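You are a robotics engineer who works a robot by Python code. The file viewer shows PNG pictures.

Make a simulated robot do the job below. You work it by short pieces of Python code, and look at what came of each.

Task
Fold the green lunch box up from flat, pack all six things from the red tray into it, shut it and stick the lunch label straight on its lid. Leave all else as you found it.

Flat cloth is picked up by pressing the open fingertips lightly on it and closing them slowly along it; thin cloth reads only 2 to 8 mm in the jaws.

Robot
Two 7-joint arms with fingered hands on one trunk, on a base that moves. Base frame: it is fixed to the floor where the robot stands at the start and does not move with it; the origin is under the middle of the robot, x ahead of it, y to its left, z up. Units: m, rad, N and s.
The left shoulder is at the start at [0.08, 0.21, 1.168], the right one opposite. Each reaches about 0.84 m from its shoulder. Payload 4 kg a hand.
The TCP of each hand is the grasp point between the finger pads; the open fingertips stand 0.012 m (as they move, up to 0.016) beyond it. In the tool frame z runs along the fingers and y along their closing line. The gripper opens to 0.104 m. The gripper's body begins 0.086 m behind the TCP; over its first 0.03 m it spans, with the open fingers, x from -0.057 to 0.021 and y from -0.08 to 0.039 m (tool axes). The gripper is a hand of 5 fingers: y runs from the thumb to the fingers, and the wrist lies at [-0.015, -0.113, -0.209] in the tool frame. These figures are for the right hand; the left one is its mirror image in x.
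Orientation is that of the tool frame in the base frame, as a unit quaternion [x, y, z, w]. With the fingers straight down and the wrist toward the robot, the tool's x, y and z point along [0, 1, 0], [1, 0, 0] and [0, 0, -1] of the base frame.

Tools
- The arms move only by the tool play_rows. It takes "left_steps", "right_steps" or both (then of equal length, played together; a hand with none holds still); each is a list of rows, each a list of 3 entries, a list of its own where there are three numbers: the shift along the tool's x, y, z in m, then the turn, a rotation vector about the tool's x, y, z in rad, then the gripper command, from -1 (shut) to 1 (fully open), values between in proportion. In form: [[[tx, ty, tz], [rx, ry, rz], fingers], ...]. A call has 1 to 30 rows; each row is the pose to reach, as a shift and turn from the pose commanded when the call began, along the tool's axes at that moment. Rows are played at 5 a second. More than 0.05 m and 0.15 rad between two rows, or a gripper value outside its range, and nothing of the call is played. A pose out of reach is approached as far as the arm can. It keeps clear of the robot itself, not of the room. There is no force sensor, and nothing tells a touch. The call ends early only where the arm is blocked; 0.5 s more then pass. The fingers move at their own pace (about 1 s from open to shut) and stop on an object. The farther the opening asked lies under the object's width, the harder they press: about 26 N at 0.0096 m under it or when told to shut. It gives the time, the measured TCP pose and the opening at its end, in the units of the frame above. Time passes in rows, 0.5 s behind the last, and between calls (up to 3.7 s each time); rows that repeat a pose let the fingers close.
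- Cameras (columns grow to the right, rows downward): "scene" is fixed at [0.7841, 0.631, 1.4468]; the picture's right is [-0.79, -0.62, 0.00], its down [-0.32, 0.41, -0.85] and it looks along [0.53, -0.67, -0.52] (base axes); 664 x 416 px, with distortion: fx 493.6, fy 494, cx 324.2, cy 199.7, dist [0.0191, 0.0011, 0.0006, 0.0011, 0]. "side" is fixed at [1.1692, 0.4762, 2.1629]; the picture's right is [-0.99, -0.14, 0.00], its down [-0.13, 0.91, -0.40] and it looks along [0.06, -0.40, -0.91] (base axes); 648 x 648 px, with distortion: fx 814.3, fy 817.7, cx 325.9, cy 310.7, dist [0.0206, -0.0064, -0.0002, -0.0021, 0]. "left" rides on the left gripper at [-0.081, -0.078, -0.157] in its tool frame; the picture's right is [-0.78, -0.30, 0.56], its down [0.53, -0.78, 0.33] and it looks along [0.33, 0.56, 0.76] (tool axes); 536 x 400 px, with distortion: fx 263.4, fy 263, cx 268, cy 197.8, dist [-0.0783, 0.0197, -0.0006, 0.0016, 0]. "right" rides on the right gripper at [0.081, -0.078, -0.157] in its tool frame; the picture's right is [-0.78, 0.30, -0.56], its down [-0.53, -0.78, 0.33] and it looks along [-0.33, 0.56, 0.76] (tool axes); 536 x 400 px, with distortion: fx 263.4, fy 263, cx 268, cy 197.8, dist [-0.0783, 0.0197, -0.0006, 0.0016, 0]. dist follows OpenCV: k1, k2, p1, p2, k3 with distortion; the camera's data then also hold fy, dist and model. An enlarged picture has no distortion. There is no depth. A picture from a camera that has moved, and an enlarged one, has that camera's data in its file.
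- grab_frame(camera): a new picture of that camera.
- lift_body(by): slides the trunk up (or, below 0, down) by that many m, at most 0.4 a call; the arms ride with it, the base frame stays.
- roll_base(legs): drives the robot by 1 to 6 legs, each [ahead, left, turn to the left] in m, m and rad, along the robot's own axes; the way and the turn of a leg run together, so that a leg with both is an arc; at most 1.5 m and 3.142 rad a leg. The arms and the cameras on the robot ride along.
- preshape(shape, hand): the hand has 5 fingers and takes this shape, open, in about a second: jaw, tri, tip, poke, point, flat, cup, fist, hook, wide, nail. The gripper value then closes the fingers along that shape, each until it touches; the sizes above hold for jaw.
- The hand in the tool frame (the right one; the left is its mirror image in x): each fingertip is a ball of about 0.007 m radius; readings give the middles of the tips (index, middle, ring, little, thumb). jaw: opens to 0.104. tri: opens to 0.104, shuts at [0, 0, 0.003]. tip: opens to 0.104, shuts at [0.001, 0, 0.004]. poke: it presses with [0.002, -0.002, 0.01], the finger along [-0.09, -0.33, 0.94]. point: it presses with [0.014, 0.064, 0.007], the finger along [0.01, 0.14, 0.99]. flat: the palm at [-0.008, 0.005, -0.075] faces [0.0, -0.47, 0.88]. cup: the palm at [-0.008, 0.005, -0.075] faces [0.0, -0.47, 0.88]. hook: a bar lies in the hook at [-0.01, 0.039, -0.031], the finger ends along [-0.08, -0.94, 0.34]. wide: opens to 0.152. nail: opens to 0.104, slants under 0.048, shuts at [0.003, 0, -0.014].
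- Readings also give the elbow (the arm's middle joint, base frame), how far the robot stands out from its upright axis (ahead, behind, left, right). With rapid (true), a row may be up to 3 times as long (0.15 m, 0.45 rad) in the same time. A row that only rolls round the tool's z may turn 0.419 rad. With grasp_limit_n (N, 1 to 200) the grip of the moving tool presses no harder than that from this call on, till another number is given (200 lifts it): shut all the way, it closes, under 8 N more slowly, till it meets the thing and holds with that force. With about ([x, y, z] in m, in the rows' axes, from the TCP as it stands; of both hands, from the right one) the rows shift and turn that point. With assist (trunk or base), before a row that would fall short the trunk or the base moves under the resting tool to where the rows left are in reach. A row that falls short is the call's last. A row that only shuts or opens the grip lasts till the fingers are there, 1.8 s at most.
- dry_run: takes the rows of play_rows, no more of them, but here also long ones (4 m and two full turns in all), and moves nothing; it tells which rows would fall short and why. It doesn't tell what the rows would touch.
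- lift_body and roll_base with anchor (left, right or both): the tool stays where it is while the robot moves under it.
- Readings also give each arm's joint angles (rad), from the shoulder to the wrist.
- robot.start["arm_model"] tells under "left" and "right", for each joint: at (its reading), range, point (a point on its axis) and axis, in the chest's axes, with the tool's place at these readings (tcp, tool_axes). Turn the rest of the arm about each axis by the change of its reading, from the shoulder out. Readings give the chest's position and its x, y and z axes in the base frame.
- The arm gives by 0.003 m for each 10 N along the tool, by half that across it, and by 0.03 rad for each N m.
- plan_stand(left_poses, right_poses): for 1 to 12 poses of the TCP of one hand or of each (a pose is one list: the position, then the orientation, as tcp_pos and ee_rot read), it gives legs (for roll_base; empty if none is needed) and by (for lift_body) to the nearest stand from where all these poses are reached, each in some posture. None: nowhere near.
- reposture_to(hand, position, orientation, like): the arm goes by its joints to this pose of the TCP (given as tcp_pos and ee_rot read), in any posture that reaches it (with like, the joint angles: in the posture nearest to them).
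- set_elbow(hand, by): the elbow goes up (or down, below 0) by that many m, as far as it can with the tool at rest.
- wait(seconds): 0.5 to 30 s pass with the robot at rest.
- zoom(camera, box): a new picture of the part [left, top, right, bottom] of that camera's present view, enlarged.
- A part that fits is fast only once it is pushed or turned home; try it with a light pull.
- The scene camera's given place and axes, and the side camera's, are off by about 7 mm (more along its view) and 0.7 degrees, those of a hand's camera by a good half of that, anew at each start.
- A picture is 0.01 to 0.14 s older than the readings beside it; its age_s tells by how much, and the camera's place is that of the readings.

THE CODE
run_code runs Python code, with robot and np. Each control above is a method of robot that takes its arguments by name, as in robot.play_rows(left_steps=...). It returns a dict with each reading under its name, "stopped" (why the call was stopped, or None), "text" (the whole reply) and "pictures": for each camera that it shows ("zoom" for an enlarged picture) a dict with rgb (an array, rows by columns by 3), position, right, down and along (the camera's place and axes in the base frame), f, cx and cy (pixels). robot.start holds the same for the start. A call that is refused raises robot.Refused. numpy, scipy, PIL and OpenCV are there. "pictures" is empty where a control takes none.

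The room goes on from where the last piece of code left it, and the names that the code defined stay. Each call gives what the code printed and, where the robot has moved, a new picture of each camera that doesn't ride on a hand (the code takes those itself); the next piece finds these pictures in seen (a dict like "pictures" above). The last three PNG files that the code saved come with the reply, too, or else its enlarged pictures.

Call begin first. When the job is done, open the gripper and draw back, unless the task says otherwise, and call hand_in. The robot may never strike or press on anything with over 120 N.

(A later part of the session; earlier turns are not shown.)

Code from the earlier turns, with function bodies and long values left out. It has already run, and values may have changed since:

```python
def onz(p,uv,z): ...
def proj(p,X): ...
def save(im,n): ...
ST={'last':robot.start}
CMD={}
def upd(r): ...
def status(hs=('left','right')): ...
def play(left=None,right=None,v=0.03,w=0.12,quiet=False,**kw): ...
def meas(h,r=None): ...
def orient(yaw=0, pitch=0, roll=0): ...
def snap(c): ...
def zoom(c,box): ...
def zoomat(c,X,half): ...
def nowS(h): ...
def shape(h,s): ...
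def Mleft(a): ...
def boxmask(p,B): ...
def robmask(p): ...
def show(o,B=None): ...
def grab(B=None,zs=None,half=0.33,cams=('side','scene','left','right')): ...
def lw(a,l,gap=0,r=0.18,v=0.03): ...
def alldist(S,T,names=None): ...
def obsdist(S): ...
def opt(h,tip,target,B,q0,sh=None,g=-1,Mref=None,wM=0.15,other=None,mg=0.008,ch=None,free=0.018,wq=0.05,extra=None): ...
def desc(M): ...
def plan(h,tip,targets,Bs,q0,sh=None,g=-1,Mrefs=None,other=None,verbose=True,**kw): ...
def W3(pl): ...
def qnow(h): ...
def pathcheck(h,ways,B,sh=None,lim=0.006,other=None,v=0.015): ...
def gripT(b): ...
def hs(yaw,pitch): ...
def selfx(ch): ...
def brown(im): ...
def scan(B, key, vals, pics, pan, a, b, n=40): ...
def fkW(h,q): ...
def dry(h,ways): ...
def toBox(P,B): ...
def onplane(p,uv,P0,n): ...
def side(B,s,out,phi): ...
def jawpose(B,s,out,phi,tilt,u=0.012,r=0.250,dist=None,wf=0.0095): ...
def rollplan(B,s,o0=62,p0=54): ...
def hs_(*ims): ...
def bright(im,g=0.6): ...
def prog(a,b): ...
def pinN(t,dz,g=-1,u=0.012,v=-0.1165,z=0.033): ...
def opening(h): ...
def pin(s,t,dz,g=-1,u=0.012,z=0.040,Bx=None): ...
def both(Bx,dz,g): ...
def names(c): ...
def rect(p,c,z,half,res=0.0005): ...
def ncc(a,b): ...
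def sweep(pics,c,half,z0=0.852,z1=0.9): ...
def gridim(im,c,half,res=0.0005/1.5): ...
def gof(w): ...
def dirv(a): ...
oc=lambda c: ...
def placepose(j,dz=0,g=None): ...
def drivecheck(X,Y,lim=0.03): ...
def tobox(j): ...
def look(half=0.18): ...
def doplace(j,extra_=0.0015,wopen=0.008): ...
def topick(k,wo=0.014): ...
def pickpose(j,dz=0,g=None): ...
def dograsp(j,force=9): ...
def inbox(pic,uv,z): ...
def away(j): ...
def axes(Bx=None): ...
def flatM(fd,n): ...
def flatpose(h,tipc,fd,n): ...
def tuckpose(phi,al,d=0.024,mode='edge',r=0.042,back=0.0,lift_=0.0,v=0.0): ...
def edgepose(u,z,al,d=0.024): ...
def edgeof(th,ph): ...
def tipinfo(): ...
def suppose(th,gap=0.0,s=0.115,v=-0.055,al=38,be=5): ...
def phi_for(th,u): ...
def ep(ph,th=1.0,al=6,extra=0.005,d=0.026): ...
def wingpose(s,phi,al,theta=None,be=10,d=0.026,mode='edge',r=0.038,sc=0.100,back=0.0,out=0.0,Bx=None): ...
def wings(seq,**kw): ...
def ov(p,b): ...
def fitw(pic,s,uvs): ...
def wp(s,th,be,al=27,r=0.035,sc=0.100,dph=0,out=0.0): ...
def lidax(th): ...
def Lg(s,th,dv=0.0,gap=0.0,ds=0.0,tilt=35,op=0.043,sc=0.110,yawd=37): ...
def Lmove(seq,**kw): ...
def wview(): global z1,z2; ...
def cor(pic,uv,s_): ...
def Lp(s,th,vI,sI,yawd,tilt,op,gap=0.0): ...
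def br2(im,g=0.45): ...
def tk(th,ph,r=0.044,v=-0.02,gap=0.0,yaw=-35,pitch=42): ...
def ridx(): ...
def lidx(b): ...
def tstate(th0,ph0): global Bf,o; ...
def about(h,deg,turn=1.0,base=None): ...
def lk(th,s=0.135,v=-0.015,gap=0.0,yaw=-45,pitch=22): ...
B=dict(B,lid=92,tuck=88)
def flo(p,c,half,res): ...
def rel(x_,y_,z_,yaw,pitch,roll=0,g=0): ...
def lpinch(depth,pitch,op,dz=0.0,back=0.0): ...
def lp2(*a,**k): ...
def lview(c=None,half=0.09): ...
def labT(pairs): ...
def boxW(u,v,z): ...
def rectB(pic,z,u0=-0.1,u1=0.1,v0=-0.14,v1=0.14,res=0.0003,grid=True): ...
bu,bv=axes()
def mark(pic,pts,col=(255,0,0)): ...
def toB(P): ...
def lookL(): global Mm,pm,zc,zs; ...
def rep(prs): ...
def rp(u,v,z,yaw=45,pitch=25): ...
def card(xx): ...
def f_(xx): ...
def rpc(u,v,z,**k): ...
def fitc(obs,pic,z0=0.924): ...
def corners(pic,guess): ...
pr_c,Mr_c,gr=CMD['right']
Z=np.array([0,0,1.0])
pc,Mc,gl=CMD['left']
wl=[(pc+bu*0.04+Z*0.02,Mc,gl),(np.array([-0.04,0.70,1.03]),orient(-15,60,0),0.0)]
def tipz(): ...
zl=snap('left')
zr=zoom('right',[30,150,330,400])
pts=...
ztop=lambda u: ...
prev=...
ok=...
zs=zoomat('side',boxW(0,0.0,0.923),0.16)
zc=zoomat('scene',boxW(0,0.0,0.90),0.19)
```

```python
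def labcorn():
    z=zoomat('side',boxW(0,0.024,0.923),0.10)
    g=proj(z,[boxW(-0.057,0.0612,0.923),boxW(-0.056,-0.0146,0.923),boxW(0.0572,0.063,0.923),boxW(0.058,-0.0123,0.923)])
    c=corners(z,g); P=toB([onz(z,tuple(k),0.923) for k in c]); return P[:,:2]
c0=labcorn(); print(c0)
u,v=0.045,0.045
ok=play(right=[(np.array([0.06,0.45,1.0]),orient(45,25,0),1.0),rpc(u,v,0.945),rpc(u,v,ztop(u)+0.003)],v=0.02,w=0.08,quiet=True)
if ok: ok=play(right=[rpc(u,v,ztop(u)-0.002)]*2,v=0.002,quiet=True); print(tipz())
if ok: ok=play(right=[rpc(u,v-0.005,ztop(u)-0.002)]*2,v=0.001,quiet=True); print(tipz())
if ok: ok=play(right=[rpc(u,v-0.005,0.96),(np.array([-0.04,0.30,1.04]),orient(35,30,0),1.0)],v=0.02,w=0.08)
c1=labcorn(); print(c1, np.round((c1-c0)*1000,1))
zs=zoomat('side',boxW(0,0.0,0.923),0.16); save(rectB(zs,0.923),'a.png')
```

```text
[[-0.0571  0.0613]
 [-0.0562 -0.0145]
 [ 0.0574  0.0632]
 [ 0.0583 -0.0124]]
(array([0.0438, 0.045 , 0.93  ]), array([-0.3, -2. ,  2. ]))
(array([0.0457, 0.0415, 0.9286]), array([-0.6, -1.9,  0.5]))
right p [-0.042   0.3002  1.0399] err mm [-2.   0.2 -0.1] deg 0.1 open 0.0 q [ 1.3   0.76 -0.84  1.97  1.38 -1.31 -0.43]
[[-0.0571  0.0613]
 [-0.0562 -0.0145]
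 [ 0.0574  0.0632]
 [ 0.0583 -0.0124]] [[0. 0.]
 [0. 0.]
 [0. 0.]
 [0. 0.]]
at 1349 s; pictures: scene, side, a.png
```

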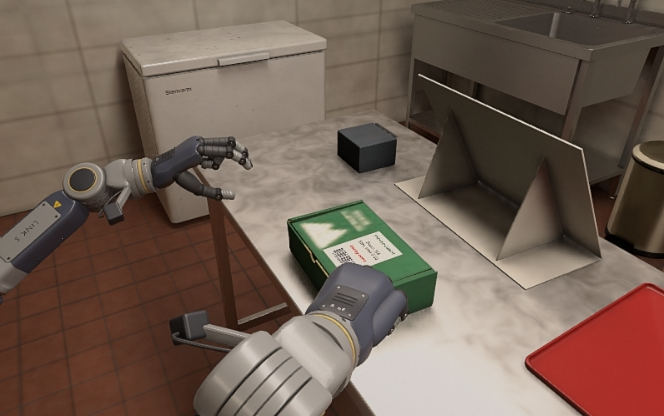

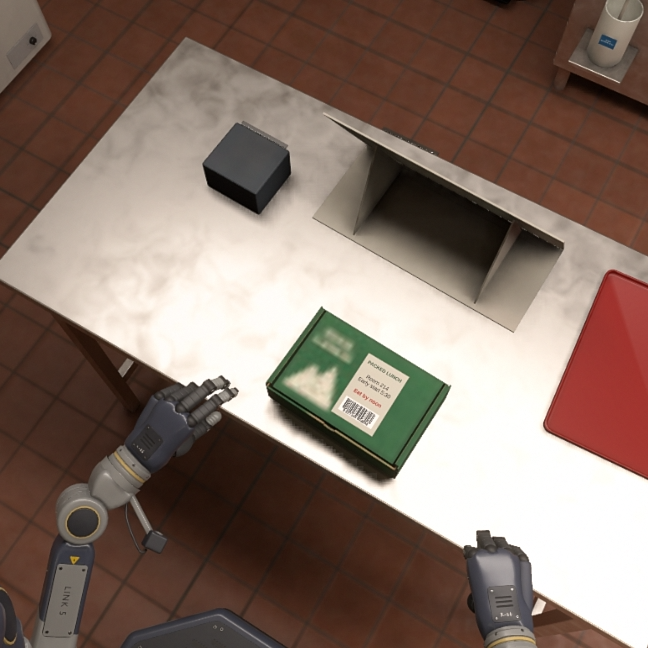

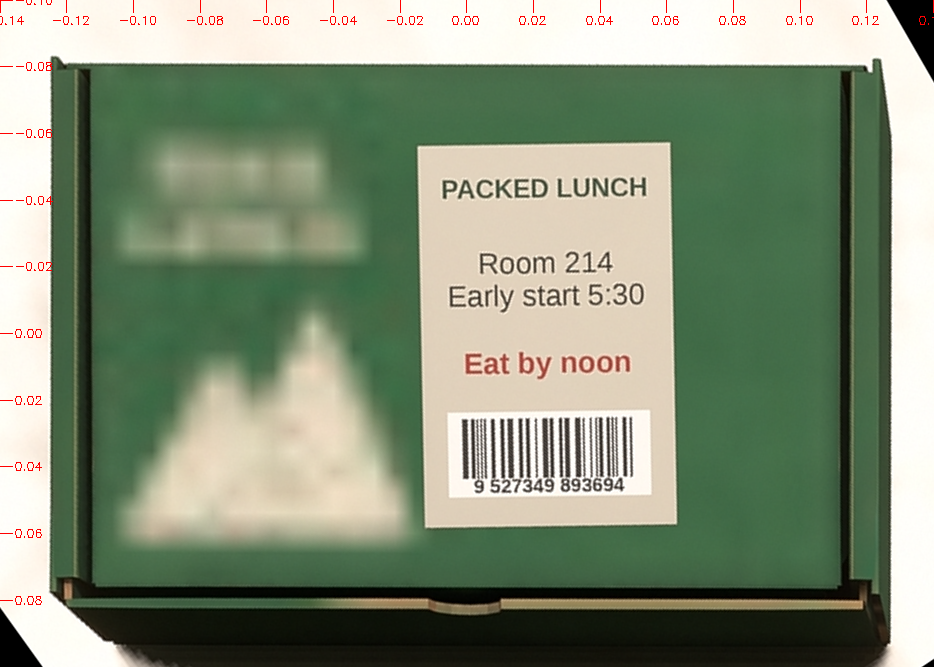

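```python
wl=[(np.array([-0.08,0.78,1.07]),orient(-15,45,0),1.0)]
wr=[(np.array([-0.08,0.33,1.07]),orient(25,35,0),1.0)]
pathcheck('left',wl,B,'tri',lim=0.03); pathcheck('right',wr,B,'poke',lim=0.03)
ok=play(left=wl,right=wr,v=0.02,w=0.08)
shape('right','jaw'); shape('left','jaw')
upd(robot.wait(seconds=10)); status()
print(np.round((labcorn()-c0)*1000,1))
s0=robot.start['pictures']['side']['rgb']; s1=snap('side')['rgb']; save(np.hstack([s0,s1]),'a.png')
zc=zoomat('scene',boxW(0,0.0,0.90),0.19); save(zc['rgb'],'b.png')
zl=zoomat('left',boxW(0.05,0,0.90),0.16); save(zl['rgb'],'c.png')
```

```text
path left clear  q_end [ 1.   0.2 -0.5  2.4 -2.3  1.3  2.8]
path right clear  q_end [ 1.4  0.6 -0.8  2.3  1.2 -1.3 -0.2]
left p [-0.0796  0.7821  1.069 ] err mm [ 0.4  2.1 -1. ] deg 0.4 open 0.1016 q [ 1.07  0.18 -0.55  2.44 -2.3   1.26  2.81]
right p [-0.0807  0.3276  1.069 ] err mm [-0.7 -2.4 -1. ] deg 0.4 open 0.0 q [ 1.39  0.64 -0.86  2.29  1.18 -1.29 -0.16]
left p [-0.0796  0.7822  1.0689] err mm [ 0.4  2.2 -1.1] deg 0.4 open 0.1039 q [ 1.07  0.18 -0.55  2.44 -2.3   1.26  2.81]
right p [-0.0806  0.3278  1.069 ] err mm [-0.6 -2.2 -1. ] deg 0.4 open 0.0986 q [ 1.39  0.64 -0.86  2.29  1.18 -1.29 -0.16]
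[[0. 0.]
 [0. 0.]
 [0. 0.]
 [0. 0.]]
at 1363 s; pictures: scene, side, a.png, b.png, c.png
```

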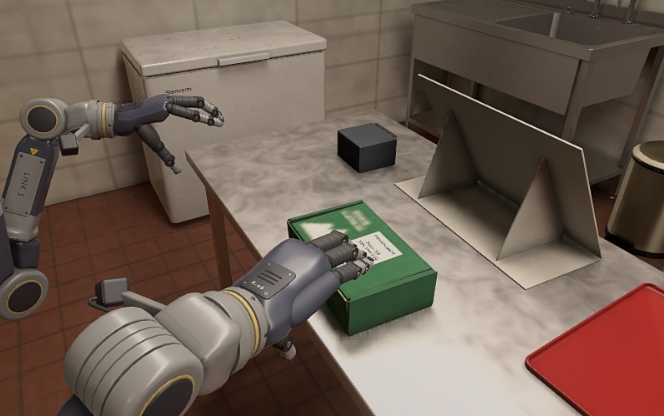

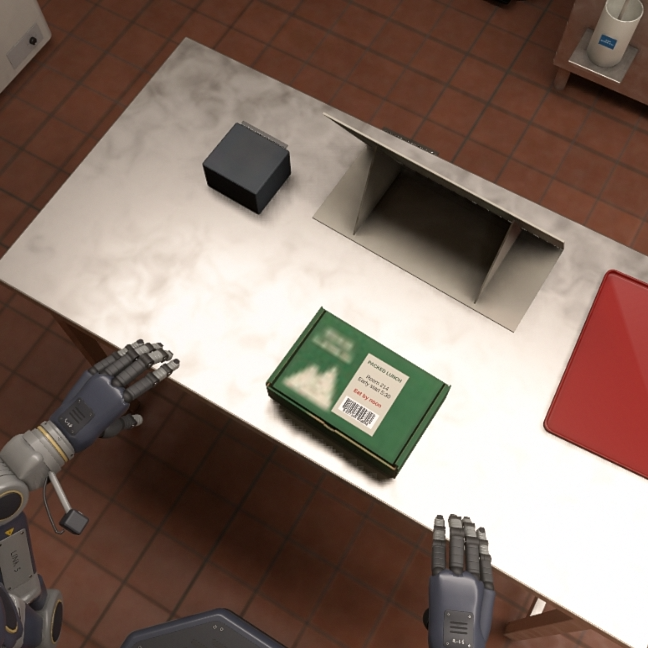

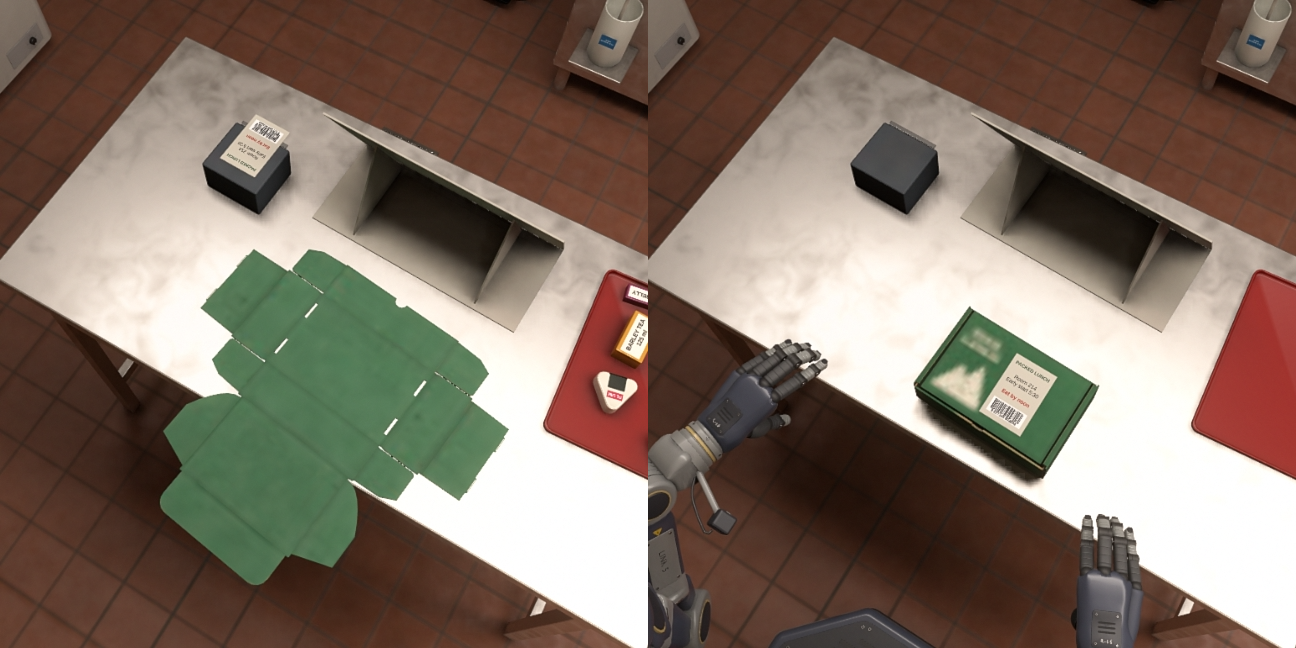

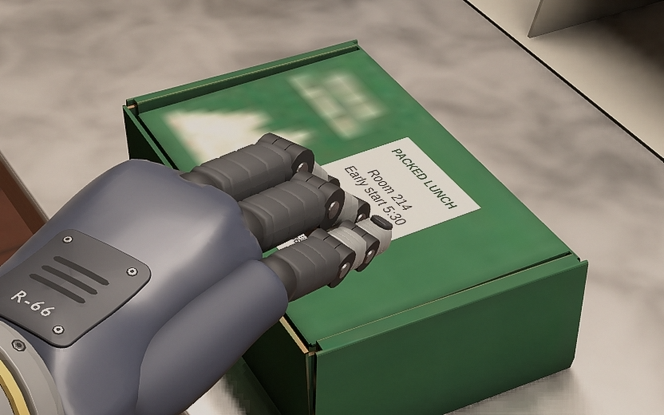

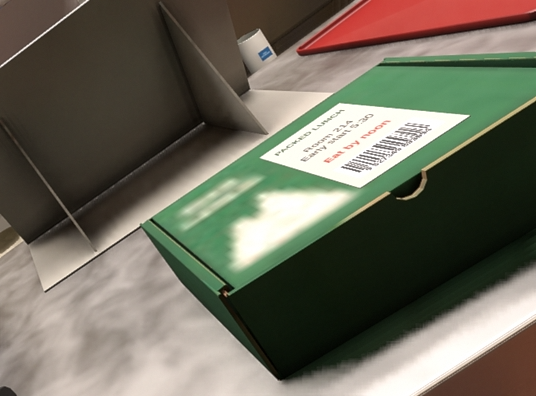

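Request:
hand_in()

```text
Handed in.
```

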